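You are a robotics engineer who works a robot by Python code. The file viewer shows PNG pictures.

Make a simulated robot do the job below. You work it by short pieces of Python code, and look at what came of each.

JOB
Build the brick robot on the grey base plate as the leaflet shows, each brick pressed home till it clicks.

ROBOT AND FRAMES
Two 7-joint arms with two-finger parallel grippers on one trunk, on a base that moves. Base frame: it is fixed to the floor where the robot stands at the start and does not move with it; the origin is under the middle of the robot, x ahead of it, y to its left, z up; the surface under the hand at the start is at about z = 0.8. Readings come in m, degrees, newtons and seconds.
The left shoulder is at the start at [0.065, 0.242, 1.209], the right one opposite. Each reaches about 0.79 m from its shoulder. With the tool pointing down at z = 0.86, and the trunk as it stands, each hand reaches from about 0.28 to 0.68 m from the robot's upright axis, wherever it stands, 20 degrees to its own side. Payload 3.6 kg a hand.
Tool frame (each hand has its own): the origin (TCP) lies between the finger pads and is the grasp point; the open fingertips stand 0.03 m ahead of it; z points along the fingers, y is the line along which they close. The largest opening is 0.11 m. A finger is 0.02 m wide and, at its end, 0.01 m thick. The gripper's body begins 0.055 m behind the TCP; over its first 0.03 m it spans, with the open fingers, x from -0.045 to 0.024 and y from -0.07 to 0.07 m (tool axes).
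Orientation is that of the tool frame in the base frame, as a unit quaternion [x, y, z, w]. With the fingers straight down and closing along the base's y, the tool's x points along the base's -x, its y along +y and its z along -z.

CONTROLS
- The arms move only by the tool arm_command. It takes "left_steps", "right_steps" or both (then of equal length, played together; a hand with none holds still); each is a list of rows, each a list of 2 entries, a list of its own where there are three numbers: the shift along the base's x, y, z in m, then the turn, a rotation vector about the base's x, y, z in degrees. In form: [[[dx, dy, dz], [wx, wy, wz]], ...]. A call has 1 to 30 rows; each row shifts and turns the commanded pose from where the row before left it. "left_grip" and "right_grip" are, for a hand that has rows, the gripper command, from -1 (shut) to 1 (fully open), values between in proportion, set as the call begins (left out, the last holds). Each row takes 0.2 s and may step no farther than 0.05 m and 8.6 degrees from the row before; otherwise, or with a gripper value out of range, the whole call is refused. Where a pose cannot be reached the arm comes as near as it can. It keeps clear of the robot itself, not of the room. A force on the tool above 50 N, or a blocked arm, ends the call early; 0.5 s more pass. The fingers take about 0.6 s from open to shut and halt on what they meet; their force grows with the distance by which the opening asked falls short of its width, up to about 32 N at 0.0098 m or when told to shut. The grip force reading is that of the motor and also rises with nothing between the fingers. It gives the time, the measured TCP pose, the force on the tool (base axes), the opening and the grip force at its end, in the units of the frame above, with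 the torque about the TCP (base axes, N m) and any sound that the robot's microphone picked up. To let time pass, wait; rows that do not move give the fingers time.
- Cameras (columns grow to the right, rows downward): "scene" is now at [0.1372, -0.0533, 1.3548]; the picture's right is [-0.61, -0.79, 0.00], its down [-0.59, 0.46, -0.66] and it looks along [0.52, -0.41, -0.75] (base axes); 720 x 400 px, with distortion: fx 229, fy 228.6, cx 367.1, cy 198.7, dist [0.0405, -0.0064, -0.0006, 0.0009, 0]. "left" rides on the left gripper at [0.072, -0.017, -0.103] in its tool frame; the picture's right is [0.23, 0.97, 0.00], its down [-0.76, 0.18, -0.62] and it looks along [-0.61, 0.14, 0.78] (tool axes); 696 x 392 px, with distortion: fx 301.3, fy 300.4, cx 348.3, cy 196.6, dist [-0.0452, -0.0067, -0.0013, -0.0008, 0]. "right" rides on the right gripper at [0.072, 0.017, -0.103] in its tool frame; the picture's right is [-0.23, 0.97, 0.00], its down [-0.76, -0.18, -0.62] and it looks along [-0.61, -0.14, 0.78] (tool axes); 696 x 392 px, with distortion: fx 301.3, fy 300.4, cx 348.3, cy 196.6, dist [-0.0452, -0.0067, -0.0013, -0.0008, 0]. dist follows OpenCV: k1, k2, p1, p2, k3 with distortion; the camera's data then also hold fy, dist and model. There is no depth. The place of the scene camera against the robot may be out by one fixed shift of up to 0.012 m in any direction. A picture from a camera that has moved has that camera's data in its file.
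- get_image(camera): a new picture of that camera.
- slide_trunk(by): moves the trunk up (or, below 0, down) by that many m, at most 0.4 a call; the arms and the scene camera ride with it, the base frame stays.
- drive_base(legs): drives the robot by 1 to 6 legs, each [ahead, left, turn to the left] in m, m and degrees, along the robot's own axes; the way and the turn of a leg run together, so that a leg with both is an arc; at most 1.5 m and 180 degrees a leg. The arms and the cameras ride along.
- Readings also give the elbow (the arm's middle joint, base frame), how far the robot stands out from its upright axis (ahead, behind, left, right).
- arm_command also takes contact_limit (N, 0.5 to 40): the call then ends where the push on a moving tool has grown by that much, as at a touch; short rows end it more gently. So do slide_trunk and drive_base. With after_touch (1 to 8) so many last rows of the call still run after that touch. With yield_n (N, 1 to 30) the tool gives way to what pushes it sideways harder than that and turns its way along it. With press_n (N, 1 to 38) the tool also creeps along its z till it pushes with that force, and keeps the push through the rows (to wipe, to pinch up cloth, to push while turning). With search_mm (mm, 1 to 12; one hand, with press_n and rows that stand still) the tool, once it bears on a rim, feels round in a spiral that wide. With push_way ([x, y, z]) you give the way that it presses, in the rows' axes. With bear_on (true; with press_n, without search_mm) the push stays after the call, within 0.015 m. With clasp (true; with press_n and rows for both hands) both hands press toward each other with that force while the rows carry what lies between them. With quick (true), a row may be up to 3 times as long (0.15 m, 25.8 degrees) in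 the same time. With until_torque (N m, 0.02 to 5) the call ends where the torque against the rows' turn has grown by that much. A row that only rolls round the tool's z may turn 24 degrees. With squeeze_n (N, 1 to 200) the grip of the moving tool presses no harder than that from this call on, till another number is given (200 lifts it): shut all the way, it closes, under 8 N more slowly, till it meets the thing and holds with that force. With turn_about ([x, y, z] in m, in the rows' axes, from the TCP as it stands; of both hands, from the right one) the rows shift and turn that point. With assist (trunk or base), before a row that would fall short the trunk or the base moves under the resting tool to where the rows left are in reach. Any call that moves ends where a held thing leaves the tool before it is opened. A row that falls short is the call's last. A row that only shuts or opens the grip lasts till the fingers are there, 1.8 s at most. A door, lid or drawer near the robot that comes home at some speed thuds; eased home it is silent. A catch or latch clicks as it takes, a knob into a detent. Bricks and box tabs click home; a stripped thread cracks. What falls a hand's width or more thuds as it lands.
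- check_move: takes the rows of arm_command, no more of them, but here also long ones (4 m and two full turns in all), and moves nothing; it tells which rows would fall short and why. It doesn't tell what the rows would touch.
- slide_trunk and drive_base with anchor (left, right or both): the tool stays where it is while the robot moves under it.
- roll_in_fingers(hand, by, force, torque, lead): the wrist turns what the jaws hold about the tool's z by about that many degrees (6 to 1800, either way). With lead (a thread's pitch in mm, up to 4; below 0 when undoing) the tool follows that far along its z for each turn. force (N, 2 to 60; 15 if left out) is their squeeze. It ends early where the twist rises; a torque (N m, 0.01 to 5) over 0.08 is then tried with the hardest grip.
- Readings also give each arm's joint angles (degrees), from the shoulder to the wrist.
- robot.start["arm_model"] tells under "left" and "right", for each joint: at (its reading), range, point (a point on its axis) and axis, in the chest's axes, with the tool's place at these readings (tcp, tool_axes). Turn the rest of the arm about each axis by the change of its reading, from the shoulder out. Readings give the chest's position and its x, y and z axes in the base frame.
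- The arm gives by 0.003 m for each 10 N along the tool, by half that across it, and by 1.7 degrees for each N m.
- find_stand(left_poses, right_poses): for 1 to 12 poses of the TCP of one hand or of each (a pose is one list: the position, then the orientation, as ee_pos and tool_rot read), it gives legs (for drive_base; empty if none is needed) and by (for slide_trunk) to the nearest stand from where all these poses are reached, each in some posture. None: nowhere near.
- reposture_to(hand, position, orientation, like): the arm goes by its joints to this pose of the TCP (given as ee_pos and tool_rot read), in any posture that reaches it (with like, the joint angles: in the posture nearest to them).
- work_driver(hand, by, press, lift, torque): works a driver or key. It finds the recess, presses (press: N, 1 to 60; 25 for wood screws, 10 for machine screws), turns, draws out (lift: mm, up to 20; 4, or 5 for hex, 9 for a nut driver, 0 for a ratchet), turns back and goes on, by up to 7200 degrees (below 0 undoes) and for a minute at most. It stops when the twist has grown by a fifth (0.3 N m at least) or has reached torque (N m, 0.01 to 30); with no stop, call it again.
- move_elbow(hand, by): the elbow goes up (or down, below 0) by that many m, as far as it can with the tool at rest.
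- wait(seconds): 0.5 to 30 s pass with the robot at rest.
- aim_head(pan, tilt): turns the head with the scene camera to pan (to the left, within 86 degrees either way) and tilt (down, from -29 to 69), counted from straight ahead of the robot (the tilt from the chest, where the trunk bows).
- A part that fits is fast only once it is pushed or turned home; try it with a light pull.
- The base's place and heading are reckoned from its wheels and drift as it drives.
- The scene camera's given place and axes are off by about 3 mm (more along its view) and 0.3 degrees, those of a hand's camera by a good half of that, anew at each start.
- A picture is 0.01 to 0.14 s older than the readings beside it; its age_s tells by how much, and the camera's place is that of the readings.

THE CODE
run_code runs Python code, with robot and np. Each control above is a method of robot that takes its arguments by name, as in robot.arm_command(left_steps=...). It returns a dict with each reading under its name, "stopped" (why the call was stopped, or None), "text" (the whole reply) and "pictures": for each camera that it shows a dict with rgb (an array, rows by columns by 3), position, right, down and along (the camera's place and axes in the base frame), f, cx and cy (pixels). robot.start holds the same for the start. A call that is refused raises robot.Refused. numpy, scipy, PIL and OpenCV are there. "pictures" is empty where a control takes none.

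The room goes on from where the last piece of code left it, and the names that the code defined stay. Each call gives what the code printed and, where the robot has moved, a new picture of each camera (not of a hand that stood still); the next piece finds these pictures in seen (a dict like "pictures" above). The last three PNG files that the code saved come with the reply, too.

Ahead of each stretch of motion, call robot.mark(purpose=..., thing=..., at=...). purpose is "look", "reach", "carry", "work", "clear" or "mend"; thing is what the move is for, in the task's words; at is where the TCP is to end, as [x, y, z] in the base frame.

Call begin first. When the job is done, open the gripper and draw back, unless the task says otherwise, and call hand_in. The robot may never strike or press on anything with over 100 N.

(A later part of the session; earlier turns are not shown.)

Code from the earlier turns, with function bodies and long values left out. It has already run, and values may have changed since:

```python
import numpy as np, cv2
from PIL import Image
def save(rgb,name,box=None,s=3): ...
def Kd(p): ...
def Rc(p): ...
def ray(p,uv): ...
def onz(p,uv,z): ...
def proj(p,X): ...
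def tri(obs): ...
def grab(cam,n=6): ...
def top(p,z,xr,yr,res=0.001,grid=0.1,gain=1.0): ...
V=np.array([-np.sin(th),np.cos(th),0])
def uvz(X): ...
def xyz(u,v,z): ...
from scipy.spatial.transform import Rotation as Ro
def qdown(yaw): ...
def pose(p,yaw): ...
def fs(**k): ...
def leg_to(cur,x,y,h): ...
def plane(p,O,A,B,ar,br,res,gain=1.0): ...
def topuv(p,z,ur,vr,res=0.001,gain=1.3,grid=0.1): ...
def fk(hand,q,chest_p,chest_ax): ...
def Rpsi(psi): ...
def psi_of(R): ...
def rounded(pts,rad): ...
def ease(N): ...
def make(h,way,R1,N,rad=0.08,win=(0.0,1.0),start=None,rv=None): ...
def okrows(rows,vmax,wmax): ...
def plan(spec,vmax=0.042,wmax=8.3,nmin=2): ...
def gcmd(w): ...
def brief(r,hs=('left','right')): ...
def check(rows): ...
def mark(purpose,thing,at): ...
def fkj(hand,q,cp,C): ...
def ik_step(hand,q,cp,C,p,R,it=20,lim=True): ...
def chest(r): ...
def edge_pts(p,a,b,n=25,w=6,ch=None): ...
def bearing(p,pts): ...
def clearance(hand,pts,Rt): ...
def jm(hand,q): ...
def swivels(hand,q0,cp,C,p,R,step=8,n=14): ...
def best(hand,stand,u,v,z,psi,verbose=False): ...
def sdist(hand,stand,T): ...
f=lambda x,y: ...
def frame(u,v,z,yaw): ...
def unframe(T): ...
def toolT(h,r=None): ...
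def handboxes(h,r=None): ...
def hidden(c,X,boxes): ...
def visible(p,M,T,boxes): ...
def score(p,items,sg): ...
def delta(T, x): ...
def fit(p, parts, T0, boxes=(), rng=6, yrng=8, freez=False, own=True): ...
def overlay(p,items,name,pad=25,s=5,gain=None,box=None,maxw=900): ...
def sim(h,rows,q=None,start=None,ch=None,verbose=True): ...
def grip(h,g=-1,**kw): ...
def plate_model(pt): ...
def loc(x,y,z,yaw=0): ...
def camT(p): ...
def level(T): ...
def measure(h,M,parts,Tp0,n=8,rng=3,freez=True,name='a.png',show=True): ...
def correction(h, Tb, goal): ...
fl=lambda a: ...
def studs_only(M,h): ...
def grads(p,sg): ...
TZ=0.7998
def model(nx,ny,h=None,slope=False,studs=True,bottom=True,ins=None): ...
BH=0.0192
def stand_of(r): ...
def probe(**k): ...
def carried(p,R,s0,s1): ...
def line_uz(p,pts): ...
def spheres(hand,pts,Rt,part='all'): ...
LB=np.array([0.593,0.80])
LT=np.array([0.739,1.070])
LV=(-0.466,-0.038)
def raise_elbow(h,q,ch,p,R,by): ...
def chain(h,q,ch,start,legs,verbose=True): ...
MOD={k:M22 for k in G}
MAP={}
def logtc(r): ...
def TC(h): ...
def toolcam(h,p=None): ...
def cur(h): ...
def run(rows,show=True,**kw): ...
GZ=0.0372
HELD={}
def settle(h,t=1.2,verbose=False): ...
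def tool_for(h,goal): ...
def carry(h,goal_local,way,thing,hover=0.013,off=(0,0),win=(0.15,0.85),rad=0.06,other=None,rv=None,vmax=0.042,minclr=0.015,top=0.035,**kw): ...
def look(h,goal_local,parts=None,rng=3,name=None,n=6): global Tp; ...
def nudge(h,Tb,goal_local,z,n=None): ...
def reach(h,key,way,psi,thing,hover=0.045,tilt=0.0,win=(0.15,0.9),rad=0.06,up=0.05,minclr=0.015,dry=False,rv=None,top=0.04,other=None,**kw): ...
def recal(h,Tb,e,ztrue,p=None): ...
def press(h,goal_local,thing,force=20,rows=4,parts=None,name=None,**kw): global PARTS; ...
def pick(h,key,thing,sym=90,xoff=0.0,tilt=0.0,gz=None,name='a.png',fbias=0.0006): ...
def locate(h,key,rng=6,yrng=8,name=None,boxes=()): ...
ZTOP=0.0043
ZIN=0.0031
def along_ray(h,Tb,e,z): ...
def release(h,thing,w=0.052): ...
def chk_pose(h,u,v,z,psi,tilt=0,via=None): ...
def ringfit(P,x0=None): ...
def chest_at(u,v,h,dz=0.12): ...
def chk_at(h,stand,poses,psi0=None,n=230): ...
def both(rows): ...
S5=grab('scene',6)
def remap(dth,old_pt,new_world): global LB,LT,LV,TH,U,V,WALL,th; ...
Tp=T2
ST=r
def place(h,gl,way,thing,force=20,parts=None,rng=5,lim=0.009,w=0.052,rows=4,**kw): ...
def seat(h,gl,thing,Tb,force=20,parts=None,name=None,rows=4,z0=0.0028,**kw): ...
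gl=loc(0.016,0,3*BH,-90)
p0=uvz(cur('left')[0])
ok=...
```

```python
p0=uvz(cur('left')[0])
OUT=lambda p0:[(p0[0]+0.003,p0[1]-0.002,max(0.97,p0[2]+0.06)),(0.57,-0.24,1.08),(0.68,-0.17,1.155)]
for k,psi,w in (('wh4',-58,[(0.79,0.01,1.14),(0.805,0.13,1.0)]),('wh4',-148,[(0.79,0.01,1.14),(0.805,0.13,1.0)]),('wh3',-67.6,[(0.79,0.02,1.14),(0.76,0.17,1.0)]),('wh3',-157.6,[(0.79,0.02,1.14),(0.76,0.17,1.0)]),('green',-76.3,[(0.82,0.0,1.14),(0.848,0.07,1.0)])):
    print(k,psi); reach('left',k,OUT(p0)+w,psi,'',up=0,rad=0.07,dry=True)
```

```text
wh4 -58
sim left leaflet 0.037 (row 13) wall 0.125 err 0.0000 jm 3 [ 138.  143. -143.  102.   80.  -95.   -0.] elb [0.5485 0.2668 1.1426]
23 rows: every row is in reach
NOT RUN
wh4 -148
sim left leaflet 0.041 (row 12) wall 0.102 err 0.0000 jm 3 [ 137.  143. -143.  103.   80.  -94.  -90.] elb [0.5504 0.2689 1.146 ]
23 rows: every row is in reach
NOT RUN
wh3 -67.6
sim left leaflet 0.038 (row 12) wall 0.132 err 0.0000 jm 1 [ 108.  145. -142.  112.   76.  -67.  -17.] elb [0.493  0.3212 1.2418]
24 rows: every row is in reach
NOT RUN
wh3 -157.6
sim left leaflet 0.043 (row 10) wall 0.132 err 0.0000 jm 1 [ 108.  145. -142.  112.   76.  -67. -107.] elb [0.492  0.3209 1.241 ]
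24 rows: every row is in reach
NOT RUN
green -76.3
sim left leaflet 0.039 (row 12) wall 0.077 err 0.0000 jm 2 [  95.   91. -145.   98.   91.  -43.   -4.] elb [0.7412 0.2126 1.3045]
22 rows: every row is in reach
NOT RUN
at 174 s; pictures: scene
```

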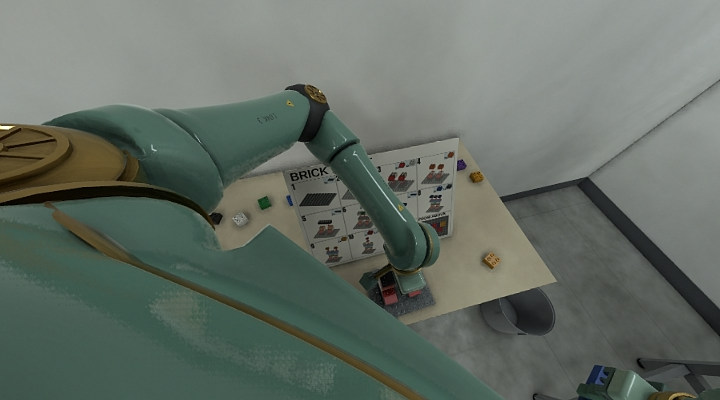

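```python
def reach(h,key,way,psi,thing,hover=0.045,tilt=0.0,win=(0.15,0.9),rad=0.06,up=0.0,minclr=0.015,dry=False,rv=None,top=0.04,other=None,**kw):
    p0,R0=cur(h); b=MAP[key]; R1=Rpsi(psi)*Ro.from_euler('y',tilt,degrees=True)
    pe=xyz(b[0],b[1],TZ+GZ-0.03+hover)-R1.as_matrix()[:,2]*0.03
    spec={h:dict(way=([p0+[0,0,up]] if up else [])+[xyz(*w) for w in way]+([pe+[0,0,top]] if top else [])+[pe],R1=R1,win=win,rad=rad,start=(p0,R0),rv=rv)}
    if other: spec.update(other)
    rows=plan(spec); ok=True
    ext={k:v+[[[0,0,-hover/2 if k==h else 0],[0,0,0]]]*2 for k,v in rows.items()}
    for k in rows:
        q,log=sim(k,ext[k],start=spec[k].get('start'))
        ok&=log[:,0].min()>=min(minclr,log[0,0]) and log[:,1].min()>=min(minclr,log[0,1])
    ok=check(ext) and ok
    if other: ok=ok and both(rows)>0.05
    if dry or not ok: print('NOT RUN'); return False
    mark('reach',thing,pe-[0,0,hover]); r=run(rows,**kw); settle(h)
    return not r['stopped']
def BACK(p0,w,zend=1.04): return [(p0[0],p0[1],0.90)]+w+[(0.67,-0.19,1.165),(0.535,-0.262,zend)]
ok=reach('left','wh4',OUT(p0)+[(0.79,0.01,1.14),(0.805,0.13,1.0)],MAP['wh4'][3]-90,'white 2x2 brick',rad=0.07)
if ok and locate('left','wh4'): ok=pick('left','wh4','white 2x2 brick',fbias=0.0012,name='b.png')
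else: ok=False
if ok:
    p0=uvz(cur('left')[0]); gl=loc(0.016,-0.032,4*BH,-90)
    ok=place('left',gl,BACK(p0,[(0.805,0.13,1.01),(0.79,0.01,1.15)]),'white 2x2 brick',win=(0.2,0.85),hover=0.013,rad=0.07)
```

```text
sim left leaflet 0.037 (row 13) wall 0.121 err 0.0173 jm 2 [ 141.  145. -145.   95.   76.  -90.   -6.] elb [0.5503 0.2557 1.1292]
25 rows: every row is in reach
t 179.1 left [0.8025 0.149  0.8784] psi -58.0 gap 0.0524 F [ 0.1  0.2 -0.3] q [131, 136, -146, 102, 80, -86, 2] elb [0.568 0.283 1.172]
wh4 [ 0.8045  0.1475  0.802  31.5312] score 1.29 moved [ 0.7 -2.5  0.  -0.5]
4 rows: every row is in reach
t 180.2 left [0.8061 0.1483 0.8416] psi -58.6 gap 0.0524 F [ 0.1 -0.1 -0.1] q [143, 146, -147, 95, 73, -90, -6] elb [0.547 0.248 1.119]
gap 0.0304 held, in tool mm [-0.8 -1.7 39.9] yaw to tool -0.02 score 0.99 z: free 0.8032 tcp 0.8018 used 0.8020
sim left leaflet 0.044 (row 9) wall 0.124 err 0.0000 jm 1 [  77.   18. -114.  115.   87.  -85.   92.] elb [ 0.7363 -0.1555  1.2323]
23 rows: every row is in reach
t 186.0 left [ 0.5018 -0.2883  0.9408] psi -87.5 gap 0.0304 F [-0.2  0.5  0. ] q [70, 20, -107, 116, 87, -93, 92] elb [ 0.74  -0.14   1.206]
  off goal (u,v,z) mm [-0.11  4.03 18.16] yaw 0.26 | slip [0.15 0.13] 0.0 | scores 1.08 0.80 plate [ 0.4836 -0.2612  0.8075  2.1087] tilt [ 0.15 -0.23]
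  off goal (u,v,z) mm [1.39 0.2  4.23] yaw 0.20 | slip [0.19 0.09] 0.5 | scores 1.06 0.82 plate [ 0.4845 -0.2628  0.808   2.1408] tilt [ 0.05 -0.02]
    F [1.3 0.5 8.5]
  recal shift mm [-0.01  0.03  0.05]
    slide [-1.54 -0.25  0.75] 0.0
  off goal (u,v,z) mm [ 0.85 -0.24  4.15] yaw 0.21 | slip [0.18 0.12] 0.3 | scores 1.05 0.79 plate [ 0.4838 -0.2645  0.8073  2.239 ] tilt [ 0.05 -0.05]
    F [1.  1.7 7.4]
  recal shift mm [-0.02  0.06  0.1 ]
    slide [-1.16  0.25  0.42] 0.0
  off goal (u,v,z) mm [ 0.71 -0.25  4.31] yaw 0.28 | slip [0.17 0.13] 0.2 | scores 1.07 0.80 plate [ 0.4836 -0.2645  0.8073  2.1903] tilt [-0.01 -0.04]
    F [1.9 1.7 7.5]
  recal shift mm [ 0.   -0.   -0.01]
    slide [-0.89  0.32  0.45] 0.0
  off goal (u,v,z) mm [ 0.66 -0.32  4.37] yaw 0.31 | slip [0.16 0.12] 0.1 | scores 1.08 0.81 plate [ 0.4831 -0.2636  0.8075  2.0311] tilt [-0.04 -0.11]
    F [2.4 1.4 7.8]
  recal shift mm [ 0.01 -0.03 -0.05]
    slide [-0.79  0.41  0.54] 0.0
  off goal (u,v,z) mm [-0.92 -0.49  4.51] yaw 0.29 | slip [0.19 0.13] 0.1 | scores 1.01 0.83 plate [ 0.4833 -0.2634  0.8073  1.9799] tilt [-0.13 -0.17]
    F [1.6 0.4 3.3]
  recal shift mm [ 0.02 -0.09 -0.15]
    slide [ 1.27  0.81 -0.36] 0.0
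  off goal (u,v,z) mm [0.05 0.29 2.87] yaw 0.25 | slip [0.19 0.13] 0.1 | scores 1.00 0.78 plate [ 0.4825 -0.264   0.8087  2.0662] tilt [ 0.17 -0.07]
    F [-1.5 -0.9  3.1]
t 190.4 left [ 0.5023 -0.2939  0.9233] psi -87.7 gap 0.0304 F [ 1.6  0.9 22.1] q [68, 19, -108, 112, 84, -91, 90] elb [ 0.732 -0.138  1.195]
   STOPPED: None HEARD: click
  off goal (u,v,z) mm [-0.12  0.24  0.07] yaw 0.23 | slip [0.19 0.14] 0.1 | scores 1.01 0.81 plate [ 0.4837 -0.2627  0.8076  2.1158] tilt [-0.05  0.02]
HOME wh4
unloaded F [ 0.4 -0.4  2.2] opened 0.0524 [ 0.5021 -0.2944  0.9223]
at 191 s; pictures: scene, left, b.png, a.png
```

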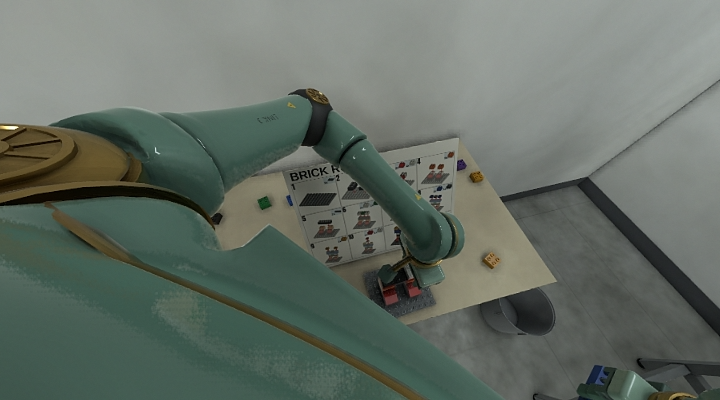

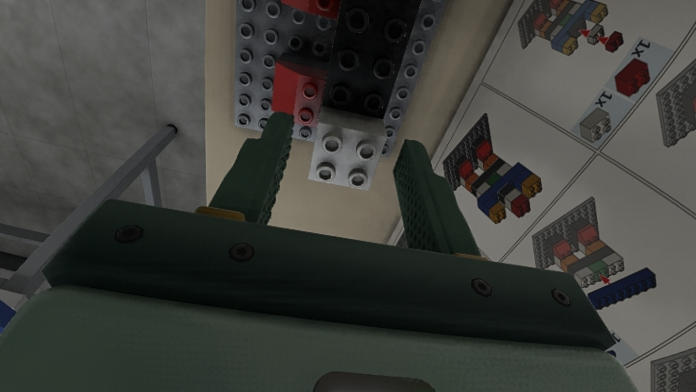

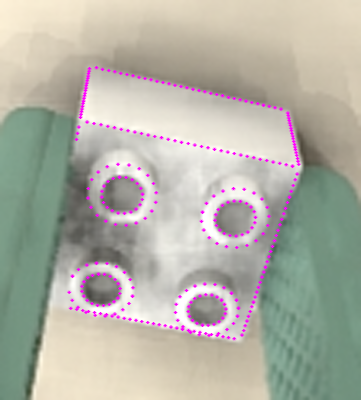

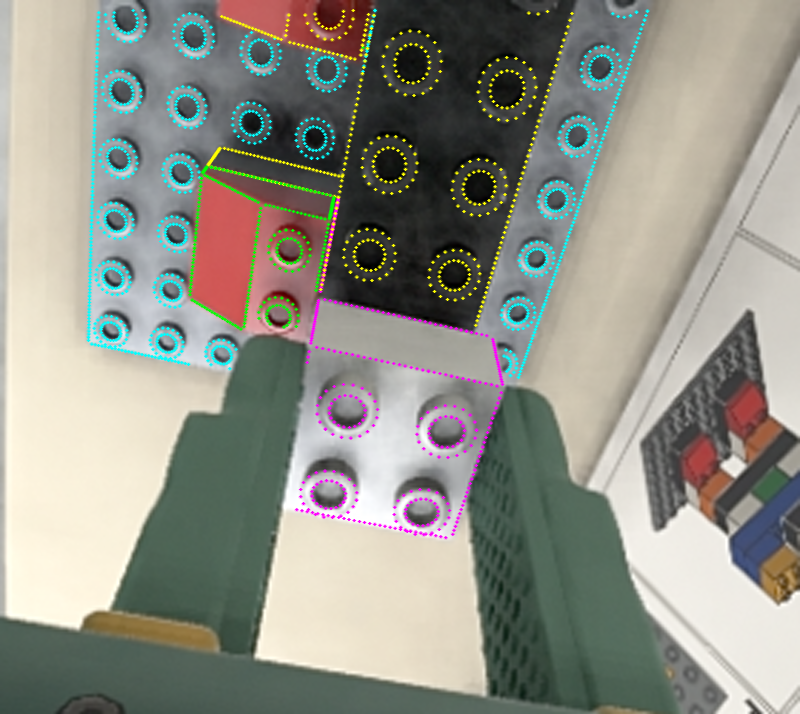

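```python
def seat(h,gl,thing,Tb,force=20,parts=None,name=None,rows=4,z0=0.0034,**kw):
    mark('work',thing,tool_for(h,Tp@gl)[:3,3])
    r=nudge(h,Tb,gl,0.0036); Lh=max(MOD[HELD[h]]['box'][1][:2])
    for k in range(6):
        Tb,e,yaw=look(h,gl,parts,rng=0); F=np.array(r[h+'_contact_force']); print('    F',np.round(uvz(F),1))
        e1=along_ray(h,Tb,e,ZIN); ey=abs(np.radians(yaw))*(Lh-0.008)
        if (np.linalg.norm(e1[:2])<0.0005 and e[2]<0.0040) or (np.linalg.norm(e[:2])<0.00042 and ey<0.0005) or (e[2]<0.0036 and F[2]>1.5 and np.linalg.norm(e1[:2])<0.0008):
            if press(h,gl,thing,force,rows,parts,name,**kw): return True
            Tb,e,yaw=look(h,gl,parts,rng=0)
            if e[2]<0.0035: print('in the lead-in but no click'); return False
            Tb,e=recal(h,Tb,e,ZTOP); F=np.array(ST[h+'_contact_force'])
            r=run({h:[[[0,0,float((F[2]-3)*0.00032)],[0,0,0]]]},show=False); settle(h); continue
        if F[2]>2 and e[2]>0.0036: Tb,e=recal(h,Tb,e,0.7*ZTOP+0.3*e[2])
        n=-e[:2]/np.linalg.norm(e[:2])
        lag=np.clip(0.9+(F[:2]@n)*(F[2]>1.5),0,1.5)*0.0005
        d=n*(np.linalg.norm(e[:2])+lag); dy=-yaw if ey>0.0003 else 0.0
        dz=max(0,F[2]-4)*0.0003
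        print('    slide',np.round(uvz(np.r_[d,dz])*1e3,2),round(dy,2))
        r=run({h:[[fl([d[0]*.4,d[1]*.4,dz]),[0,0,float(dy/2)]],[fl([d[0]*.6,d[1]*.6,0]),[0,0,float(dy/2)]]]},show=False,press_n=2.5); settle(h)
    print('NOT SEATED'); return False
p0=uvz(cur('left')[0])
ok=reach('left','green',OUT(p0)+[(0.82,0.0,1.14),(0.848,0.07,1.0)],MAP['green'][3]-90,'green 2x2 brick',rad=0.07)
if ok and locate('left','green'): ok=pick('left','green','green 2x2 brick',fbias=0.001,name='b.png')
else: ok=False
if ok:
    p0=uvz(cur('left')[0]); gl=loc(0.016,0,4*BH,-90)
    ok=place('left',gl,BACK(p0,[(0.848,0.07,1.01),(0.82,0.0,1.15)]),'green 2x2 brick',win=(0.2,0.85),hover=0.013,off=(0,0.005),rad=0.07,lim=0.011)
```

```text
sim left leaflet 0.039 (row 12) wall 0.077 err 0.0000 jm 1 [  82.   80. -146.   90.   93.  -28.   -6.] elb [0.7706 0.1665 1.2912]
24 rows: every row is in reach
t 196.3 left [0.8492 0.0765 0.8813] psi -76.6 gap 0.0524 F [ 1.  -0.9  0.5] q [87, 89, -139, 96, 91, -41, -4] elb [0.748 0.206 1.309]
green [ 0.8491  0.0752  0.802  13.8744] score 0.90 moved [ 1.2 -1.9  0.   0.2]
4 rows: every row is in reach
t 197.6 left [0.8497 0.0748 0.8357] psi -75.7 gap 0.0524 F [ 0.  -0.9  0.5] q [73, 80, -135, 88, 92, -29, -5] elb [0.767 0.17  1.287]
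gap 0.0301 held, in tool mm [ 0.7 -1.5 35.3] yaw to tool -0.09 score 0.79 z: free 0.8041 tcp 0.8027 used 0.8027
sim left leaflet 0.033 (row 22) wall 0.075 err 0.0000 jm 6 [  59.   26. -100.  121.   83. -103.   94.] elb [ 0.735  -0.0917  1.1636]
23 rows: every row is in reach
t 203.2 left [ 0.4996 -0.2552  0.9307] psi -87.8 gap 0.0301 F [ 0.3 -0.4 -0.1] q [50, 26, -92, 121, 82, -111, 92] elb [ 0.723 -0.066  1.135]
  off goal (u,v,z) mm [-0.26  9.15 10.73] yaw -0.04 | slip [ 0.2  -0.01] 0.6 | scores 0.90 0.88 plate [ 0.4827 -0.263   0.8078  2.2507] tilt [-0.1  -0.08]
  off goal (u,v,z) mm [-0.5  -0.49  5.01] yaw 0.02 | slip [ 0.14 -0.04] 0.1 | scores 0.81 0.87 plate [ 0.4842 -0.2628  0.8072  2.1347] tilt [-0.25 -0.23]
    F [ 0.8 -0.6  0.1]
    slide [0.83 0.81 0.  ] 0.0
  off goal (u,v,z) mm [-0.02 -0.22  3.43] yaw -0.01 | slip [0.14 0.1 ] 0.2 | scores 0.88 0.91 plate [ 0.484  -0.2633  0.8079  2.1189] tilt [-0.19 -0.15]
    F [-0.4  0.2  0.9]
t 205.6 left [ 0.5013 -0.2644  0.919 ] psi -87.7 gap 0.0301 F [ 2.4  4.1 22.1] q [49, 25, -91, 117, 80, -109, 89] elb [ 0.717 -0.07   1.128]
   STOPPED: None HEARD: click
  off goal (u,v,z) mm [ 0.02 -0.27 -0.36] yaw -0.09 | slip [ 0.04 -0.  ] 0.0 | scores 0.80 0.86 plate [ 0.4845 -0.2626  0.8082  2.2527] tilt [-0.15  0.02]
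HOME green
unloaded F [-0.4 -0.8  0.7] opened 0.052 [ 0.502  -0.2643  0.9176]
at 207 s; pictures: scene, left, b.png, a.png
```

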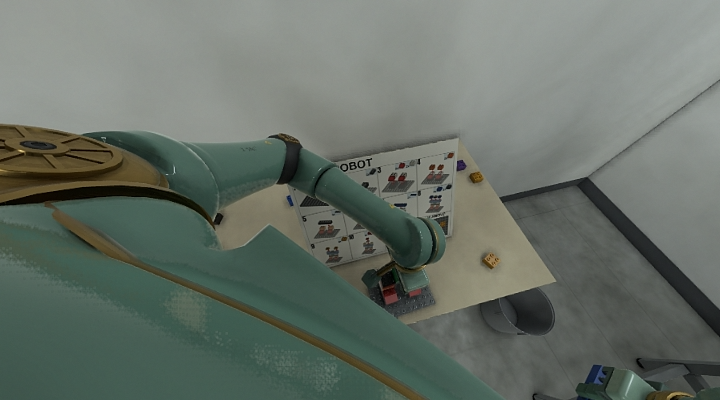

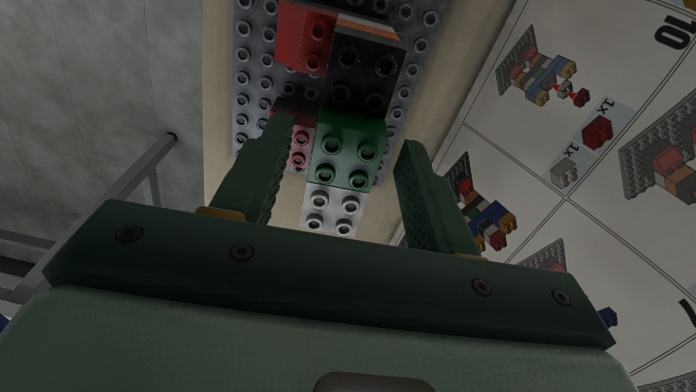

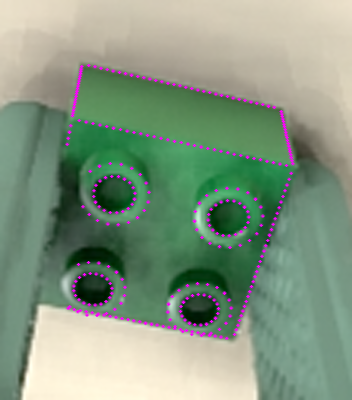

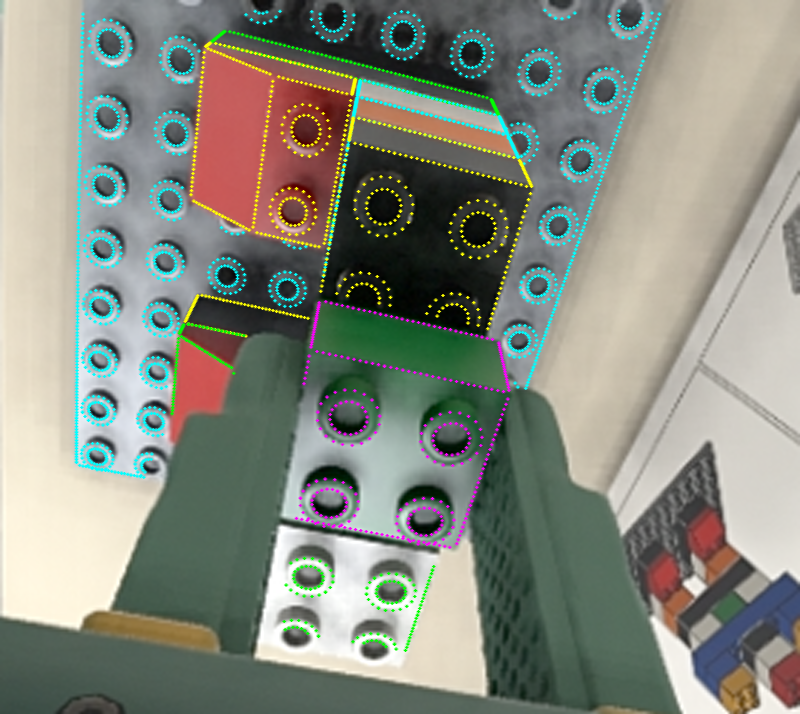

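```python
pts,Rt,_=fkj('left',ST['left_joint angles'],*chest(ST)); print('clear',clearance('left',pts,Rt))
S6=grab('scene',6)
Tl=np.eye(4); O_=xyz(LB[0],LV[1],0.8); Bv=xyz(*(np.array([LT[0]-LB[0],0,0.27])/np.hypot(LT[0]-LB[0],0.27)))
a=plane(S5,O_,-V,Bv,(-0.05,0.48),(-0.03,0.34),0.001,1.3); b=plane(S6,O_,-V,Bv,(-0.05,0.48),(-0.03,0.34),0.001,1.3)
Image.fromarray(np.c_['1',a,b]).save('a.png')
g=lambda x:cv2.cvtColor(x,cv2.COLOR_RGB2GRAY).astype(np.float32)
for nm,sl in (('lower left',np.s_[220:340,50:200]),('upper right',np.s_[40:170,370:490])): print(nm,cv2.phaseCorrelate(g(a)[sl],g(b)[sl]))
```

```text
clear (np.float64(0.0031307386312930743), np.float64(0.2221743302086598))
lower left ((-0.20530111981811672, -0.424723722478511), 0.8259508026970758)
upper right ((0.06812400278164432, 0.4706437399250518), 0.8339658887886706)
at 207 s; pictures: a.png
```

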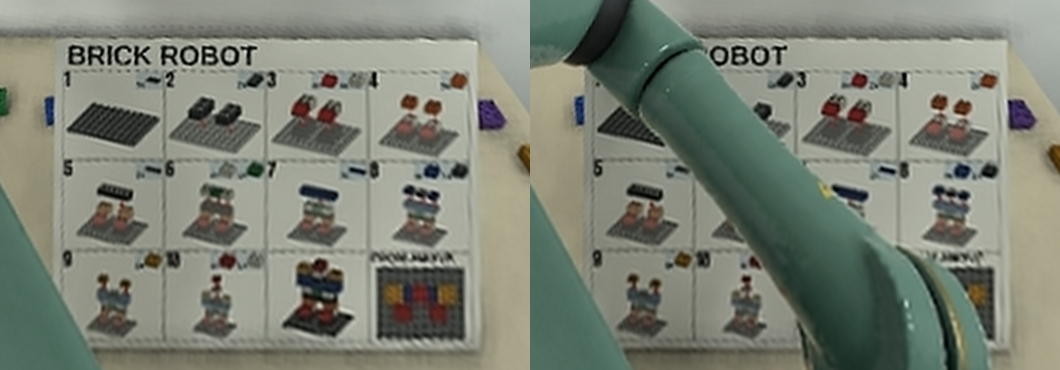

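```python
p0=uvz(cur('left')[0])
ok=reach('left','wh3',OUT(p0)+[(0.79,0.02,1.14),(0.76,0.17,1.0)],MAP['wh3'][3]-90,'white 2x2 brick',rad=0.07)
if ok and locate('left','wh3'): ok=pick('left','wh3','white 2x2 brick',fbias=0.0012,name='b.png')
```

```text
sim left leaflet 0.008 (row 0) wall 0.134 err 0.0217 jm 1 [ 115.  146. -145.  105.   75.  -67.  -21.] elb [0.4966 0.3131 1.2147]
25 rows: every row is in reach
t 211.9 left [0.7016 0.2156 0.8822] psi -67.6 gap 0.052 F [ 0.5  0.4 -0.1] q [77, 117, -145, 112, 64, -30, 2] elb [0.63  0.305 1.343]
wh3 [ 0.7056  0.2167  0.802  20.8831] score 1.21 moved [ 2.2 -1.5  0.  -1.6]
5 rows: every row is in reach
t 213.4 left [0.7079 0.218  0.8348] psi -69.1 gap 0.052 F [0.1 0.3 0.1] q [60, 93, -147, 102, -1, -11, 74] elb [0.726 0.234 1.314]
gap 0.0308 held, in tool mm [-1.6 -1.7 33.5] yaw to tool -0.34 score 1.01 z: free 0.8033 tcp 0.8032 used 0.8022
at 214 s; pictures: scene, left, b.png
```

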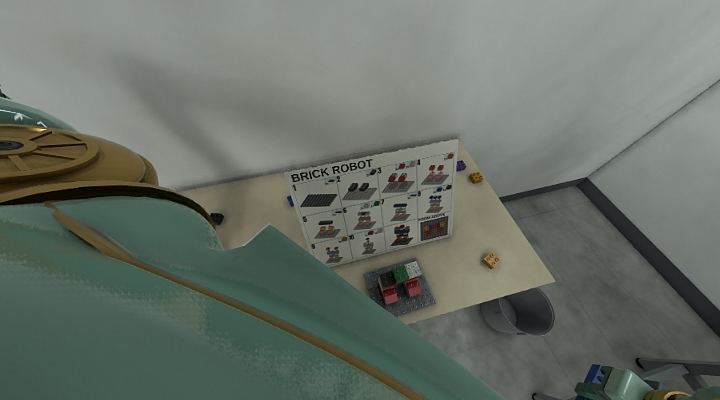

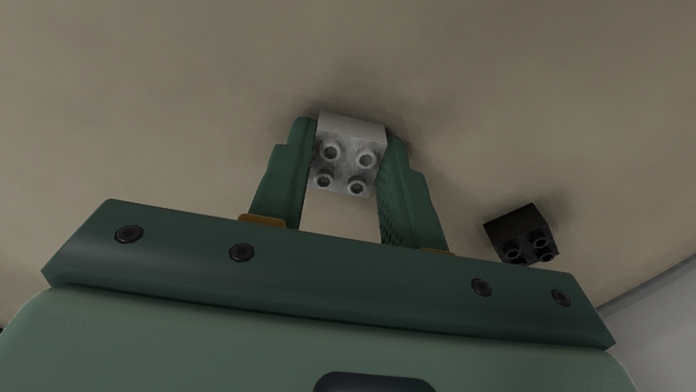

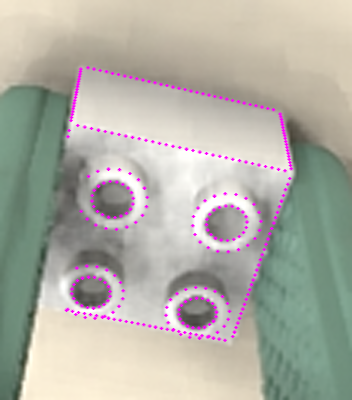

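```python
def back_place(h,gl,w1,thing,top=(0.69,-0.16,1.165),zend=1.04,psi_top=None,need=0.035,**kw):
    global ST
    p0,R0=cur(h); a=uvz(p0); Tt=tool_for(h,Tp@gl); Rg=Ro.from_matrix(Tt[:3,:3])
    rv=(Rg*R0.inv()).as_rotvec(degrees=True); R1=Ro.from_rotvec(rv*0.6,degrees=True)*R0 if psi_top is None else Rpsi(psi_top)
    rows=plan({h:dict(way=[xyz(a[0],a[1],0.90)]+[xyz(*w) for w in w1]+[xyz(*top)],R1=R1,win=(0.35,1.0),rad=0.07,start=(p0,R0))})
    q,log=sim(h,rows[h])
    if log[:,0].min()<0.02 or log[:,1].min()<min(0.015,log[0,1]-0.002) or not check(rows): print('NOT RUN'); return False
    mark('carry',thing,Tt[:3,3]); r=run(rows)
    if r['stopped']: return False
    g=uvz(Tt[:3,3]); way=[(0.60,-0.23,1.13),(0.53,g[1]-0.005,max(zend,g[2]+0.085))]
    def clr(q):
        rows=plan({h:dict(way=[xyz(*w) for w in way]+[Tt[:3,3]+[0,0,0.05],Tt[:3,3]],R1=Rg,win=(0,0.7),rad=0.07,start=cur(h))})
        return sim(h,rows[h],q,verbose=False)[1][:,0].min()
    q0=np.array(ST[h+'_joint angles'],float); c=clr(q0); print('clearance on the way down %.3f'%c)
    if c<need:
        for by in (0.03,0.05,0.08,0.11,0.15):
            q1,dz=raise_elbow(h,q0,chest(ST),*cur(h),by)
            if clr(q1)>=need+0.01: break
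        print('elbow up',by); r=robot.move_elbow(hand=h,by=by); ST=r; settle(h)
    return place(h,gl,way,thing,win=(0,0.7),hover=0.013,rad=0.07,minclr=0.025,**kw)
gl=loc(0.016,0.032,4*BH,-90)
ok=back_place('left',gl,[(0.76,0.17,1.01),(0.79,0.02,1.15)],'white 2x2 brick',off=(0,0.004),lim=0.011)
```

```text
sim left leaflet 0.048 (row 11) wall 0.143 err 0.0577 jm 1 [-10. 144.  -0. 133. -66.  53. 168.] elb [0.6892 0.0776 1.5742]
17 rows: left hand would fall short: row 15, 16, 17 (row 15: joint 2, 7 at its end (1 is at the shoulder); short by 0.04 m and 1.0 degrees; another posture of the arm reaches the last pose; with assist the robot looks for a place from which the rows are in reach)
NOT RUN
at 214 s; pictures: scene
```

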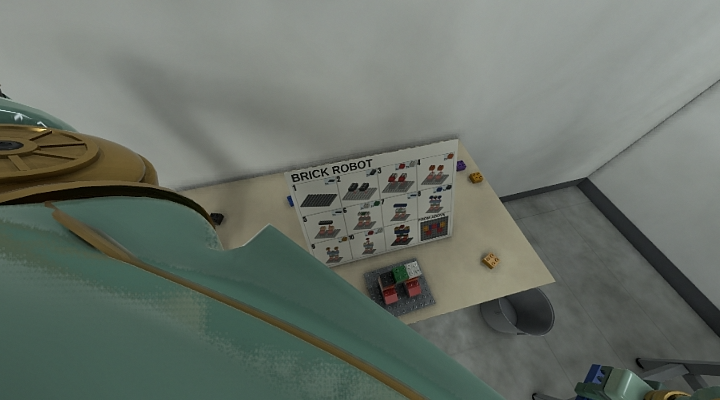

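```python
p0,R0=cur('left'); a=uvz(p0)
for w in ([(a[0]+0.004,a[1]-0.003,0.875),(0.83,0.10,0.92),(0.84,0.03,1.05),(0.80,-0.03,1.16)],[(a[0]+0.01,a[1]-0.005,0.87),(0.82,0.14,0.89),(0.85,0.05,1.05),(0.80,-0.03,1.16)],[(a[0],a[1],0.90),(0.80,0.20,0.93),(0.85,0.08,1.05),(0.80,-0.03,1.16)]):
    rows=plan({'left':dict(way=[xyz(*x) for x in w]+[xyz(0.69,-0.16,1.165)],R1=Rpsi(-80),win=(0.35,1.0),rad=0.07,start=(p0,R0))})
    sim('left',rows['left']); check(rows)
```

```text
sim left leaflet 0.046 (row 11) wall 0.090 err 0.0000 jm 5 [-31. 123.  30. 139. 124. -76.  55.] elb [0.7678 0.0932 1.4717]
17 rows: every row is in reach
sim left leaflet 0.048 (row 12) wall 0.084 err 0.0000 jm 5 [-30. 123.  29. 139. 124. -76.  54.] elb [0.7669 0.0925 1.4737]
18 rows: every row is in reach
sim left leaflet 0.049 (row 12) wall 0.086 err 0.0714 jm 2 [ -8. 143.  -2. 131. -65.  56. 163.] elb [0.6867 0.0853 1.5742]
18 rows: left hand would fall short: row 16, 17 (row 16: joint 2, 7 at its end (1 is at the shoulder); short by 0.026 m and 1.0 degrees; another posture of the arm reaches the last pose; with assist the robot looks for a place from which the rows are in reach)
at 214 s; pictures: scene
```

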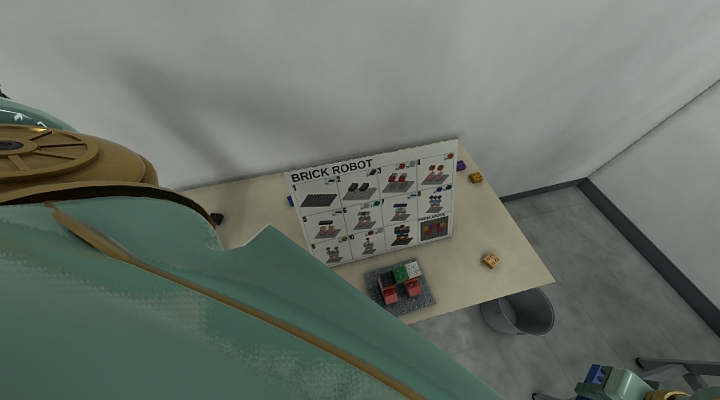

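```python
g=uvz(tool_for('left',Tp@gl)[:3,3]); print(g)
for w in ([(a[0]+0.004,a[1]-0.003,0.875),(0.855,0.06,0.885),(0.865,0.0,1.0),(0.83,-0.07,1.16)],[(a[0]+0.004,a[1]-0.003,0.875),(0.86,0.04,0.88),(0.875,-0.06,0.95),(0.86,-0.13,1.16)],[(a[0]+0.004,a[1]-0.003,0.875),(0.84,0.07,0.88),(0.85,0.03,1.0),(0.81,-0.05,1.16)]):
    rows=plan({'left':dict(way=[xyz(*x) for x in w]+[xyz(0.69,-0.17,1.165)],R1=Rpsi(-80),win=(0.35,1.0),rad=0.06,start=(p0,R0))})
    q,_=sim('left',rows['left']); check(rows)
    st=(xyz(0.69,-0.17,1.165),Rpsi(-80))
    rows2=plan({'left':dict(way=[xyz(0.6,-0.23,1.13),xyz(0.53,-0.24,1.04),xyz(g[0],g[1],g[2]+0.05),xyz(*g)],R1=Rpsi(-88),start=st)})
    sim('left',rows2['left'],q,st); check({'left':rows['left']+rows2['left']})
```

```text
[ 0.5009 -0.2282  0.9185]
sim left leaflet 0.057 (row 15) wall 0.064 err 0.0000 jm 7 [  66.   65.  -55.  137.  139. -133.   87.] elb [0.7966 0.0885 1.2802]
19 rows: every row is in reach
sim left leaflet -0.003 (row 7) wall 0.138 err 0.0000 jm 5 [  29.   29.  -75.  123.   77. -125.   87.] elb [ 0.6785 -0.0012  1.0811]
30 rows: every row is in reach
sim left leaflet 0.056 (row 16) wall 0.053 err 0.0000 jm 7 [  77.   68.  -68.  137.  135. -124.   81.] elb [0.799  0.0937 1.3066]
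20 rows: every row is in reach
sim left leaflet -0.005 (row 10) wall 0.134 err 0.0000 jm 5 [  43.   30.  -89.  123.   78. -113.   91.] elb [ 0.7142 -0.0326  1.1167]
31 rows: every row is in reach
sim left leaflet 0.045 (row 12) wall 0.080 err 0.0000 jm 7 [  61.   64.  -50.  137.  141. -137.   90.] elb [0.7949 0.0855 1.2685]
19 rows: every row is in reach
sim left leaflet -0.006 (row 7) wall 0.141 err 0.0000 jm 5 [  23.   27.  -69.  123.   77. -130.   85.] elb [0.6565 0.0121 1.0658]
30 rows: every row is in reach
at 214 s; pictures: scene
```

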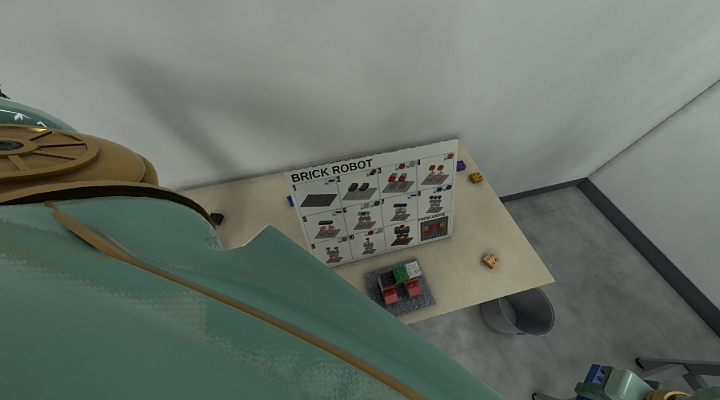

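```python
def back_place(h,gl,w1,thing,top=(0.69,-0.17,1.165),zend=1.04,need=0.04,rad=0.06,lift=0.90,**kw):
    global ST
    p0,R0=cur(h); a=uvz(p0); Tt=tool_for(h,Tp@gl); Rg=Ro.from_matrix(Tt[:3,:3])
    rv=(Rg*R0.inv()).as_rotvec(degrees=True); R1=Ro.from_rotvec(rv*0.6,degrees=True)*R0
    rows=plan({h:dict(way=([xyz(a[0],a[1],lift)] if lift else [])+[xyz(*w) for w in w1]+[xyz(*top)],R1=R1,win=(0.35,1.0),rad=rad,start=(p0,R0))})
    q,log=sim(h,rows[h])
    if log[:,0].min()<min(0.02,log[0,0]-0.002) or log[:,1].min()<min(0.015,log[0,1]-0.002) or q[1]>88 or not check(rows): print('NOT RUN'); return False
    mark('carry',thing,Tt[:3,3]); r=run(rows)
    if r['stopped']: return False
    g=uvz(Tt[:3,3]); way=[(0.60,min(-0.23,g[1]-0.005),1.13),(0.53,g[1]-0.005,max(zend,g[2]+0.085))]
    def clr(q):
        rows=plan({h:dict(way=[xyz(*w) for w in way]+[Tt[:3,3]+[0,0,0.05],Tt[:3,3]],R1=Rg,win=(0,0.7),rad=0.07,start=cur(h))})
        return sim(h,rows[h],q,verbose=False)[1][:,0].min()
    q0=np.array(ST[h+'_joint angles'],float); c=clr(q0); print('clearance on the way down %.3f'%c)
    if c<need:
        for by in (0.04,0.07,0.10,0.13,0.16,0.19):
            q1,dz=raise_elbow(h,q0,chest(ST),*cur(h),by); c=clr(q1)
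            if c>=need+0.015: break
        print('elbow up',by,round(c,3)); r=robot.move_elbow(hand=h,by=by); ST=r; settle(h)
    return place(h,gl,way,thing,win=(0,0.7),hover=0.013,rad=0.07,minclr=0.03,**kw)
ok=back_place('left',gl,[(a[0]+0.004,a[1]-0.003,0.875),(0.855,0.06,0.885),(0.865,0.0,1.0),(0.83,-0.07,1.16)],'white 2x2 brick',lift=None,off=(0,0.004),lim=0.011)
```

```text
sim left leaflet 0.057 (row 15) wall 0.064 err 0.0000 jm 7 [  65.   66.  -54.  137.  138. -132.   87.] elb [0.7964 0.0897 1.2801]
19 rows: every row is in reach
t 218.8 left [ 0.691  -0.173   1.1649] psi -80.0 gap 0.0308 F [ 0.3 -0.8  0.4] q [70, 66, -59, 137, 138, -129, 85] elb [0.798 0.09  1.286]
clearance on the way down -0.010
elbow up 0.1 0.059
sim left leaflet 0.059 (row 0) wall 0.136 err 0.0000 jm 6 [  77.   22. -123.  126.   76.  -83.  102.] elb [ 0.7504 -0.1329  1.2372]
10 rows: every row is in reach
t 222.8 left [ 0.4994 -0.2219  0.9303] psi -87.5 gap 0.0309 F [ 0.6 -0.   0.1] q [76, 22, -123, 126, 75, -82, 101] elb [ 0.75  -0.133  1.234]
  off goal (u,v,z) mm [-1.08  8.14 13.09] yaw -0.00 | slip [0.11 0.09] 0.3 | scores 1.34 0.91 plate [ 0.4846 -0.2632  0.8071  2.1017] tilt [0.25 0.01]
  off goal (u,v,z) mm [-0.41  0.31  3.5 ] yaw -0.01 | slip [0.1 0.1] 0.3 | scores 1.37 0.91 plate [ 0.4839 -0.2635  0.8077  2.3003] tilt [0.18 0.04]
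    F [0.5 0.1 1.5]
t 224.4 left [ 0.4991 -0.2298  0.9176] psi -87.4 gap 0.0309 F [ 2.1  2.4 20.3] q [74, 21, -123, 123, 74, -81, 99] elb [ 0.746 -0.133  1.228]
   STOPPED: None HEARD: click
  off goal (u,v,z) mm [-0.36  0.25  0.57] yaw -0.05 | slip [0.08 0.1 ] 0.4 | scores 1.38 0.92 plate [ 0.4837 -0.2636  0.807   2.2445] tilt [0.14 0.12]
HOME wh3
unloaded F [0.1 0.9 3.3] opened 0.0515 [ 0.5013 -0.2301  0.918 ]
at 226 s; pictures: scene, left, a.png
```

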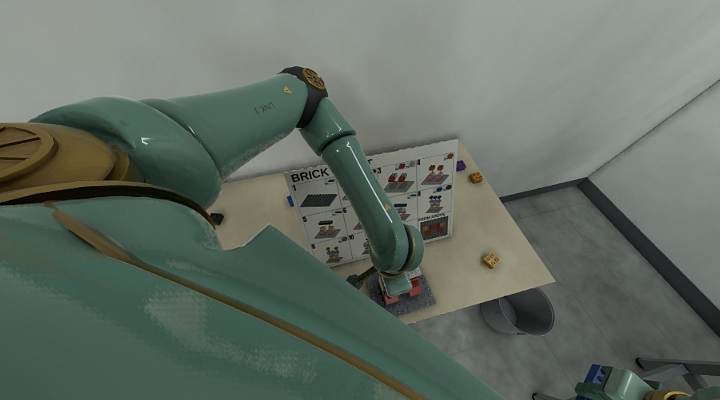

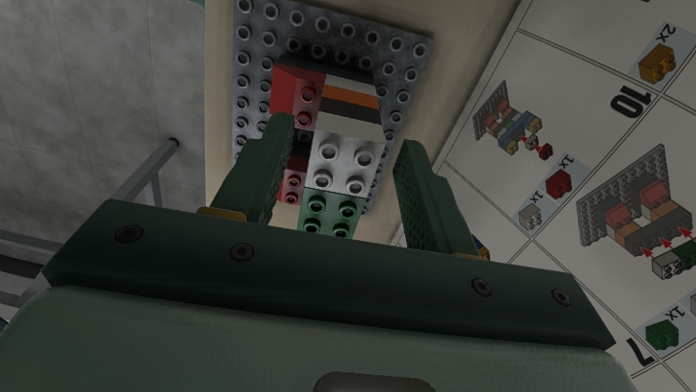

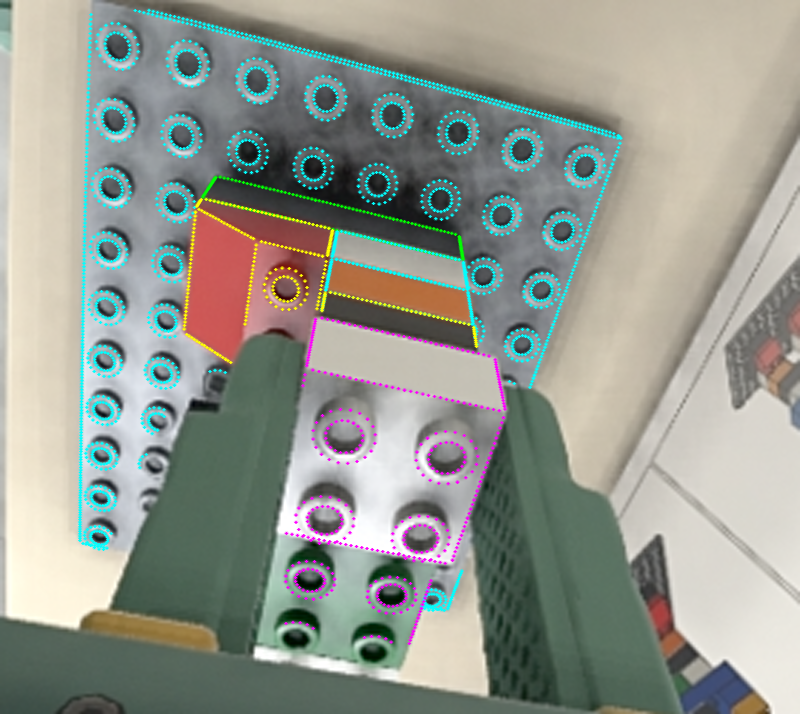

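```python
TpL=Tp.copy(); Tp=Tp.copy(); Tp[2,3]-=0.0028
pl0,Rl0=cur('left'); a=uvz(pl0); b=MAP['blue2']
other={'left':dict(way=[xyz(a[0]+0.003,a[1]-0.003,0.99),xyz(0.58,-0.24,1.10),xyz(0.70,-0.20,1.165),xyz(b[0]-0.005,b[1],1.15)],R1=Rpsi(b[3]-90),win=(0.3,1.0),rad=0.06,start=(pl0,Rl0))}
gl=loc(0.016,0,5*BH,90); Tt=tool_for('right',Tp@gl); pe=Tt[:3,3]+[0,0,0.014]; pr0=uvz(cur('right')[0]); print(pr0,uvz(pe),psi_of(Ro.from_matrix(Tt[:3,:3])))
spec={'right':dict(way=[xyz(0.32,-0.52,0.98),xyz(0.48,-0.42,1.0),pe+[0,0,0.04],pe],R1=Ro.from_matrix(Tt[:3,:3]),win=(0.0,0.8),rad=0.06,start=cur('right')),**other}
rows=plan(spec); ok=check(rows); d=both(rows); q,lr=sim('right',rows['right']); q,ll=sim('left',rows['left'])
if ok and d>0.05 and lr[:,0].min()>0.02 and ll[:,0].min()>0.025:
    mark('carry','blue 2x8 brick',Tt[:3,3]); r=run(rows); settle('right')
    Tb,e,yaw=look('right',gl,rng=6,name='a.png')
```

```text
[ 0.2    -0.5287  0.9207] [ 0.4991 -0.2636  0.9499] 92.55667962028554
31 rows: every row is in reach
arms apart 0.201
sim right leaflet 0.100 (row 30) wall 0.424 err 0.0000 jm 20 [  67.    0. -105.  102.   92.  -98.   -5.] elb [ 0.3248 -0.4879  1.1946]
sim left leaflet 0.049 (row 18) wall 0.051 err 0.0000 jm 7 [ 112.   73. -112.  104.  126. -103.   29.] elb [0.7899 0.1212 1.3623]
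t 232.8 right [ 0.5028 -0.2634  0.9509] psi 92.8 gap 0.0304 F [-0.3  0.5  0.5] q [67, 0, -105, 101, 91, -97, -6] elb [ 0.327 -0.487  1.199]
t 232.8 left [ 0.8729 -0.1562  1.1492] psi -81.8 gap 0.0515 F [ 0.2 -0.1 -0.3] q [109, 73, -109, 103, 126, -103, 30] elb [0.791 0.12  1.361]
  off goal (u,v,z) mm [ 1.18  1.07 13.43] yaw 0.63 | slip [0.01 0.02] -0.0 | scores 0.77 0.74 plate [ 0.4859 -0.2655  0.804   1.7675] tilt [-0.28 -0.33]
at 233 s; pictures: scene, right, left, a.png
```

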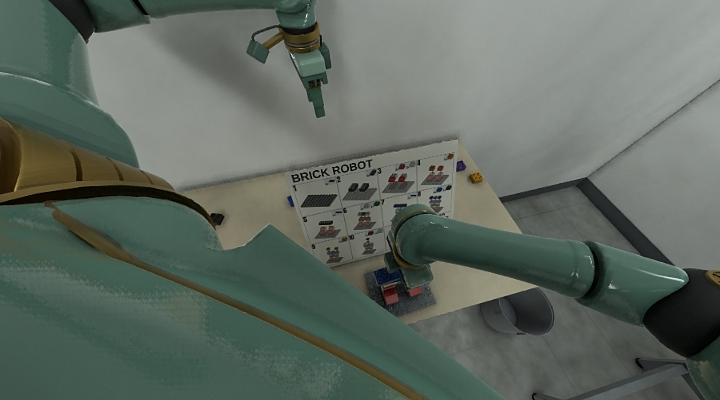

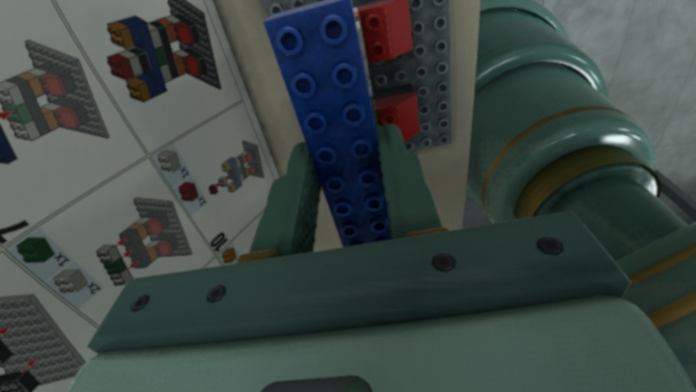

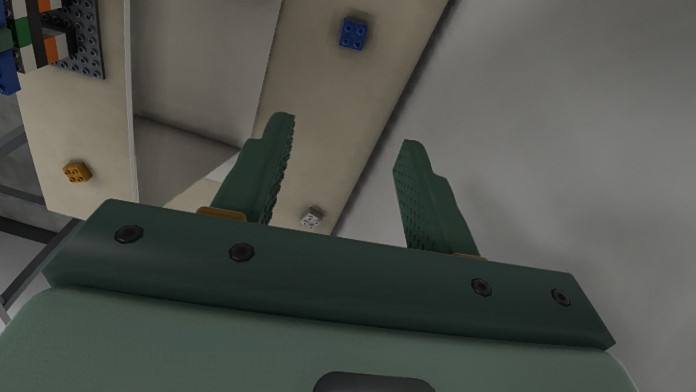

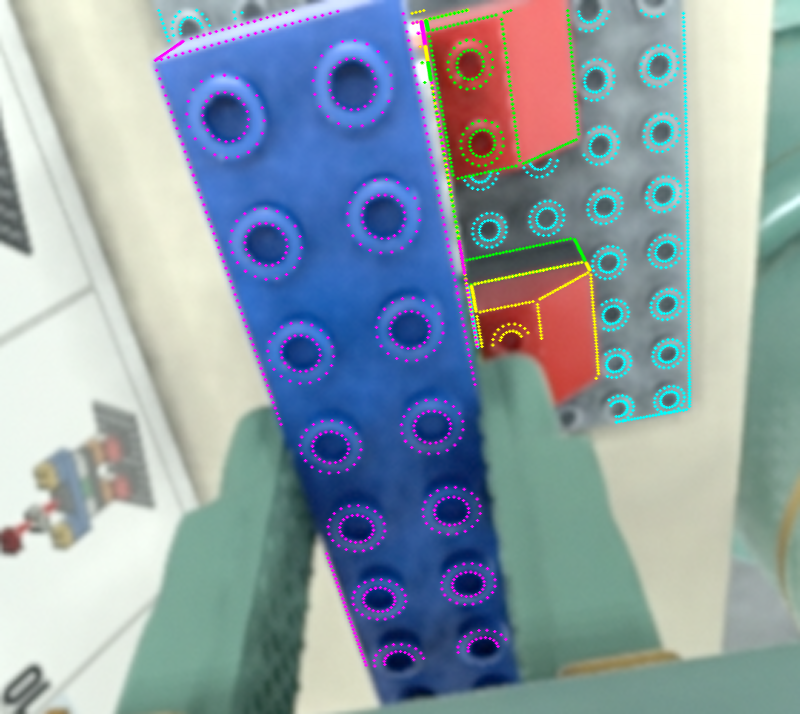

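```python
ok=seat('right',gl,'blue 2x8 brick',Tb,force=36,rows=6)
if ok: release('right','blue 2x8 brick')
```

```text
off goal (u,v,z) mm [-1.77 -1.09  4.3 ] yaw -0.48 | slip [0.04 0.01] 0.0 | scores 0.73 0.60 plate [ 0.4857 -0.2654  0.8053  1.8624] tilt [-0.21  0.05]
    F [-1.1 -1.   5.1]
  recal shift mm [ 0.  0. -0.]
    slide [1.77 1.08 0.33] 0.48
  off goal (u,v,z) mm [-0.31 -0.77  3.87] yaw -0.13 | slip [ 0.03 -0.  ] 0.0 | scores 0.75 0.64 plate [ 0.4864 -0.2652  0.8055  1.9618] tilt [-0.15  0.01]
    F [-0.4 -0.3  1.4]
t 235.6 right [ 0.5002 -0.2649  0.9368] psi 92.2 gap 0.0304 F [-3.3 -4.8 34.3] q [66, 0, -106, 100, 89, -96, -7] elb [ 0.323 -0.483  1.19 ]
  off goal (u,v,z) mm [ 0.29 -0.14  0.26] yaw 0.12 | slip [ 0.01 -0.07] -0.1 | scores 0.73 0.64 plate [ 0.4862 -0.2659  0.8051  1.8187] tilt [-0.34  0.07]
NOT HOME
  off goal (u,v,z) mm [ 0.42 -0.17  0.7 ] yaw 0.22 | slip [ 0.01 -0.07] -0.1 | scores 0.75 0.67 plate [ 0.4861 -0.2659  0.8047  1.7141] tilt [-0.34  0.07]
in the lead-in but no click
at 236 s; pictures: scene, right
```

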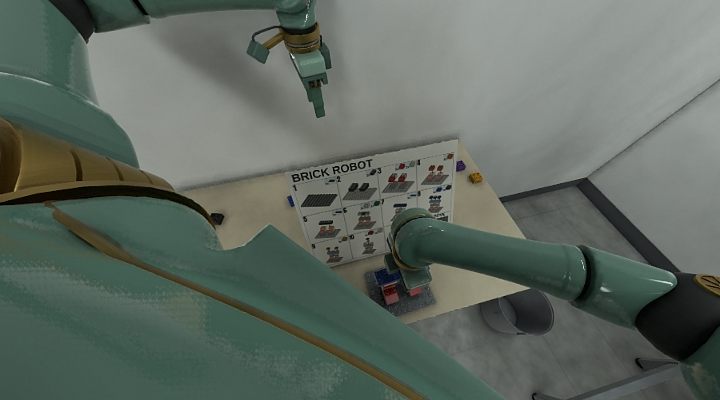

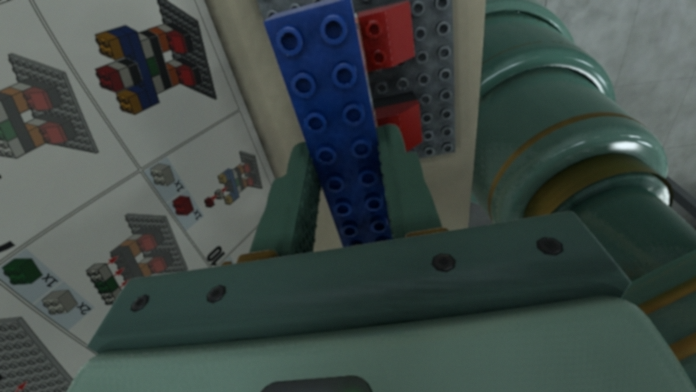

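```python
r=robot.wait(seconds=0.5); ST=r; print(r.get('heard'),np.round(uvz(r['right_mean force']),1),uvz(r['right_ee_pos']))
pl_=grab('left',12)
save(np.clip((pl_['f32']/150)**0.8*255,0,255).astype(np.uint8),'a.png',(0,0,110,110),8)
```

```text
click [-3.5 -3.6 33.8] [ 0.5002 -0.2649  0.9368]
at 236 s; pictures: scene, a.png
```

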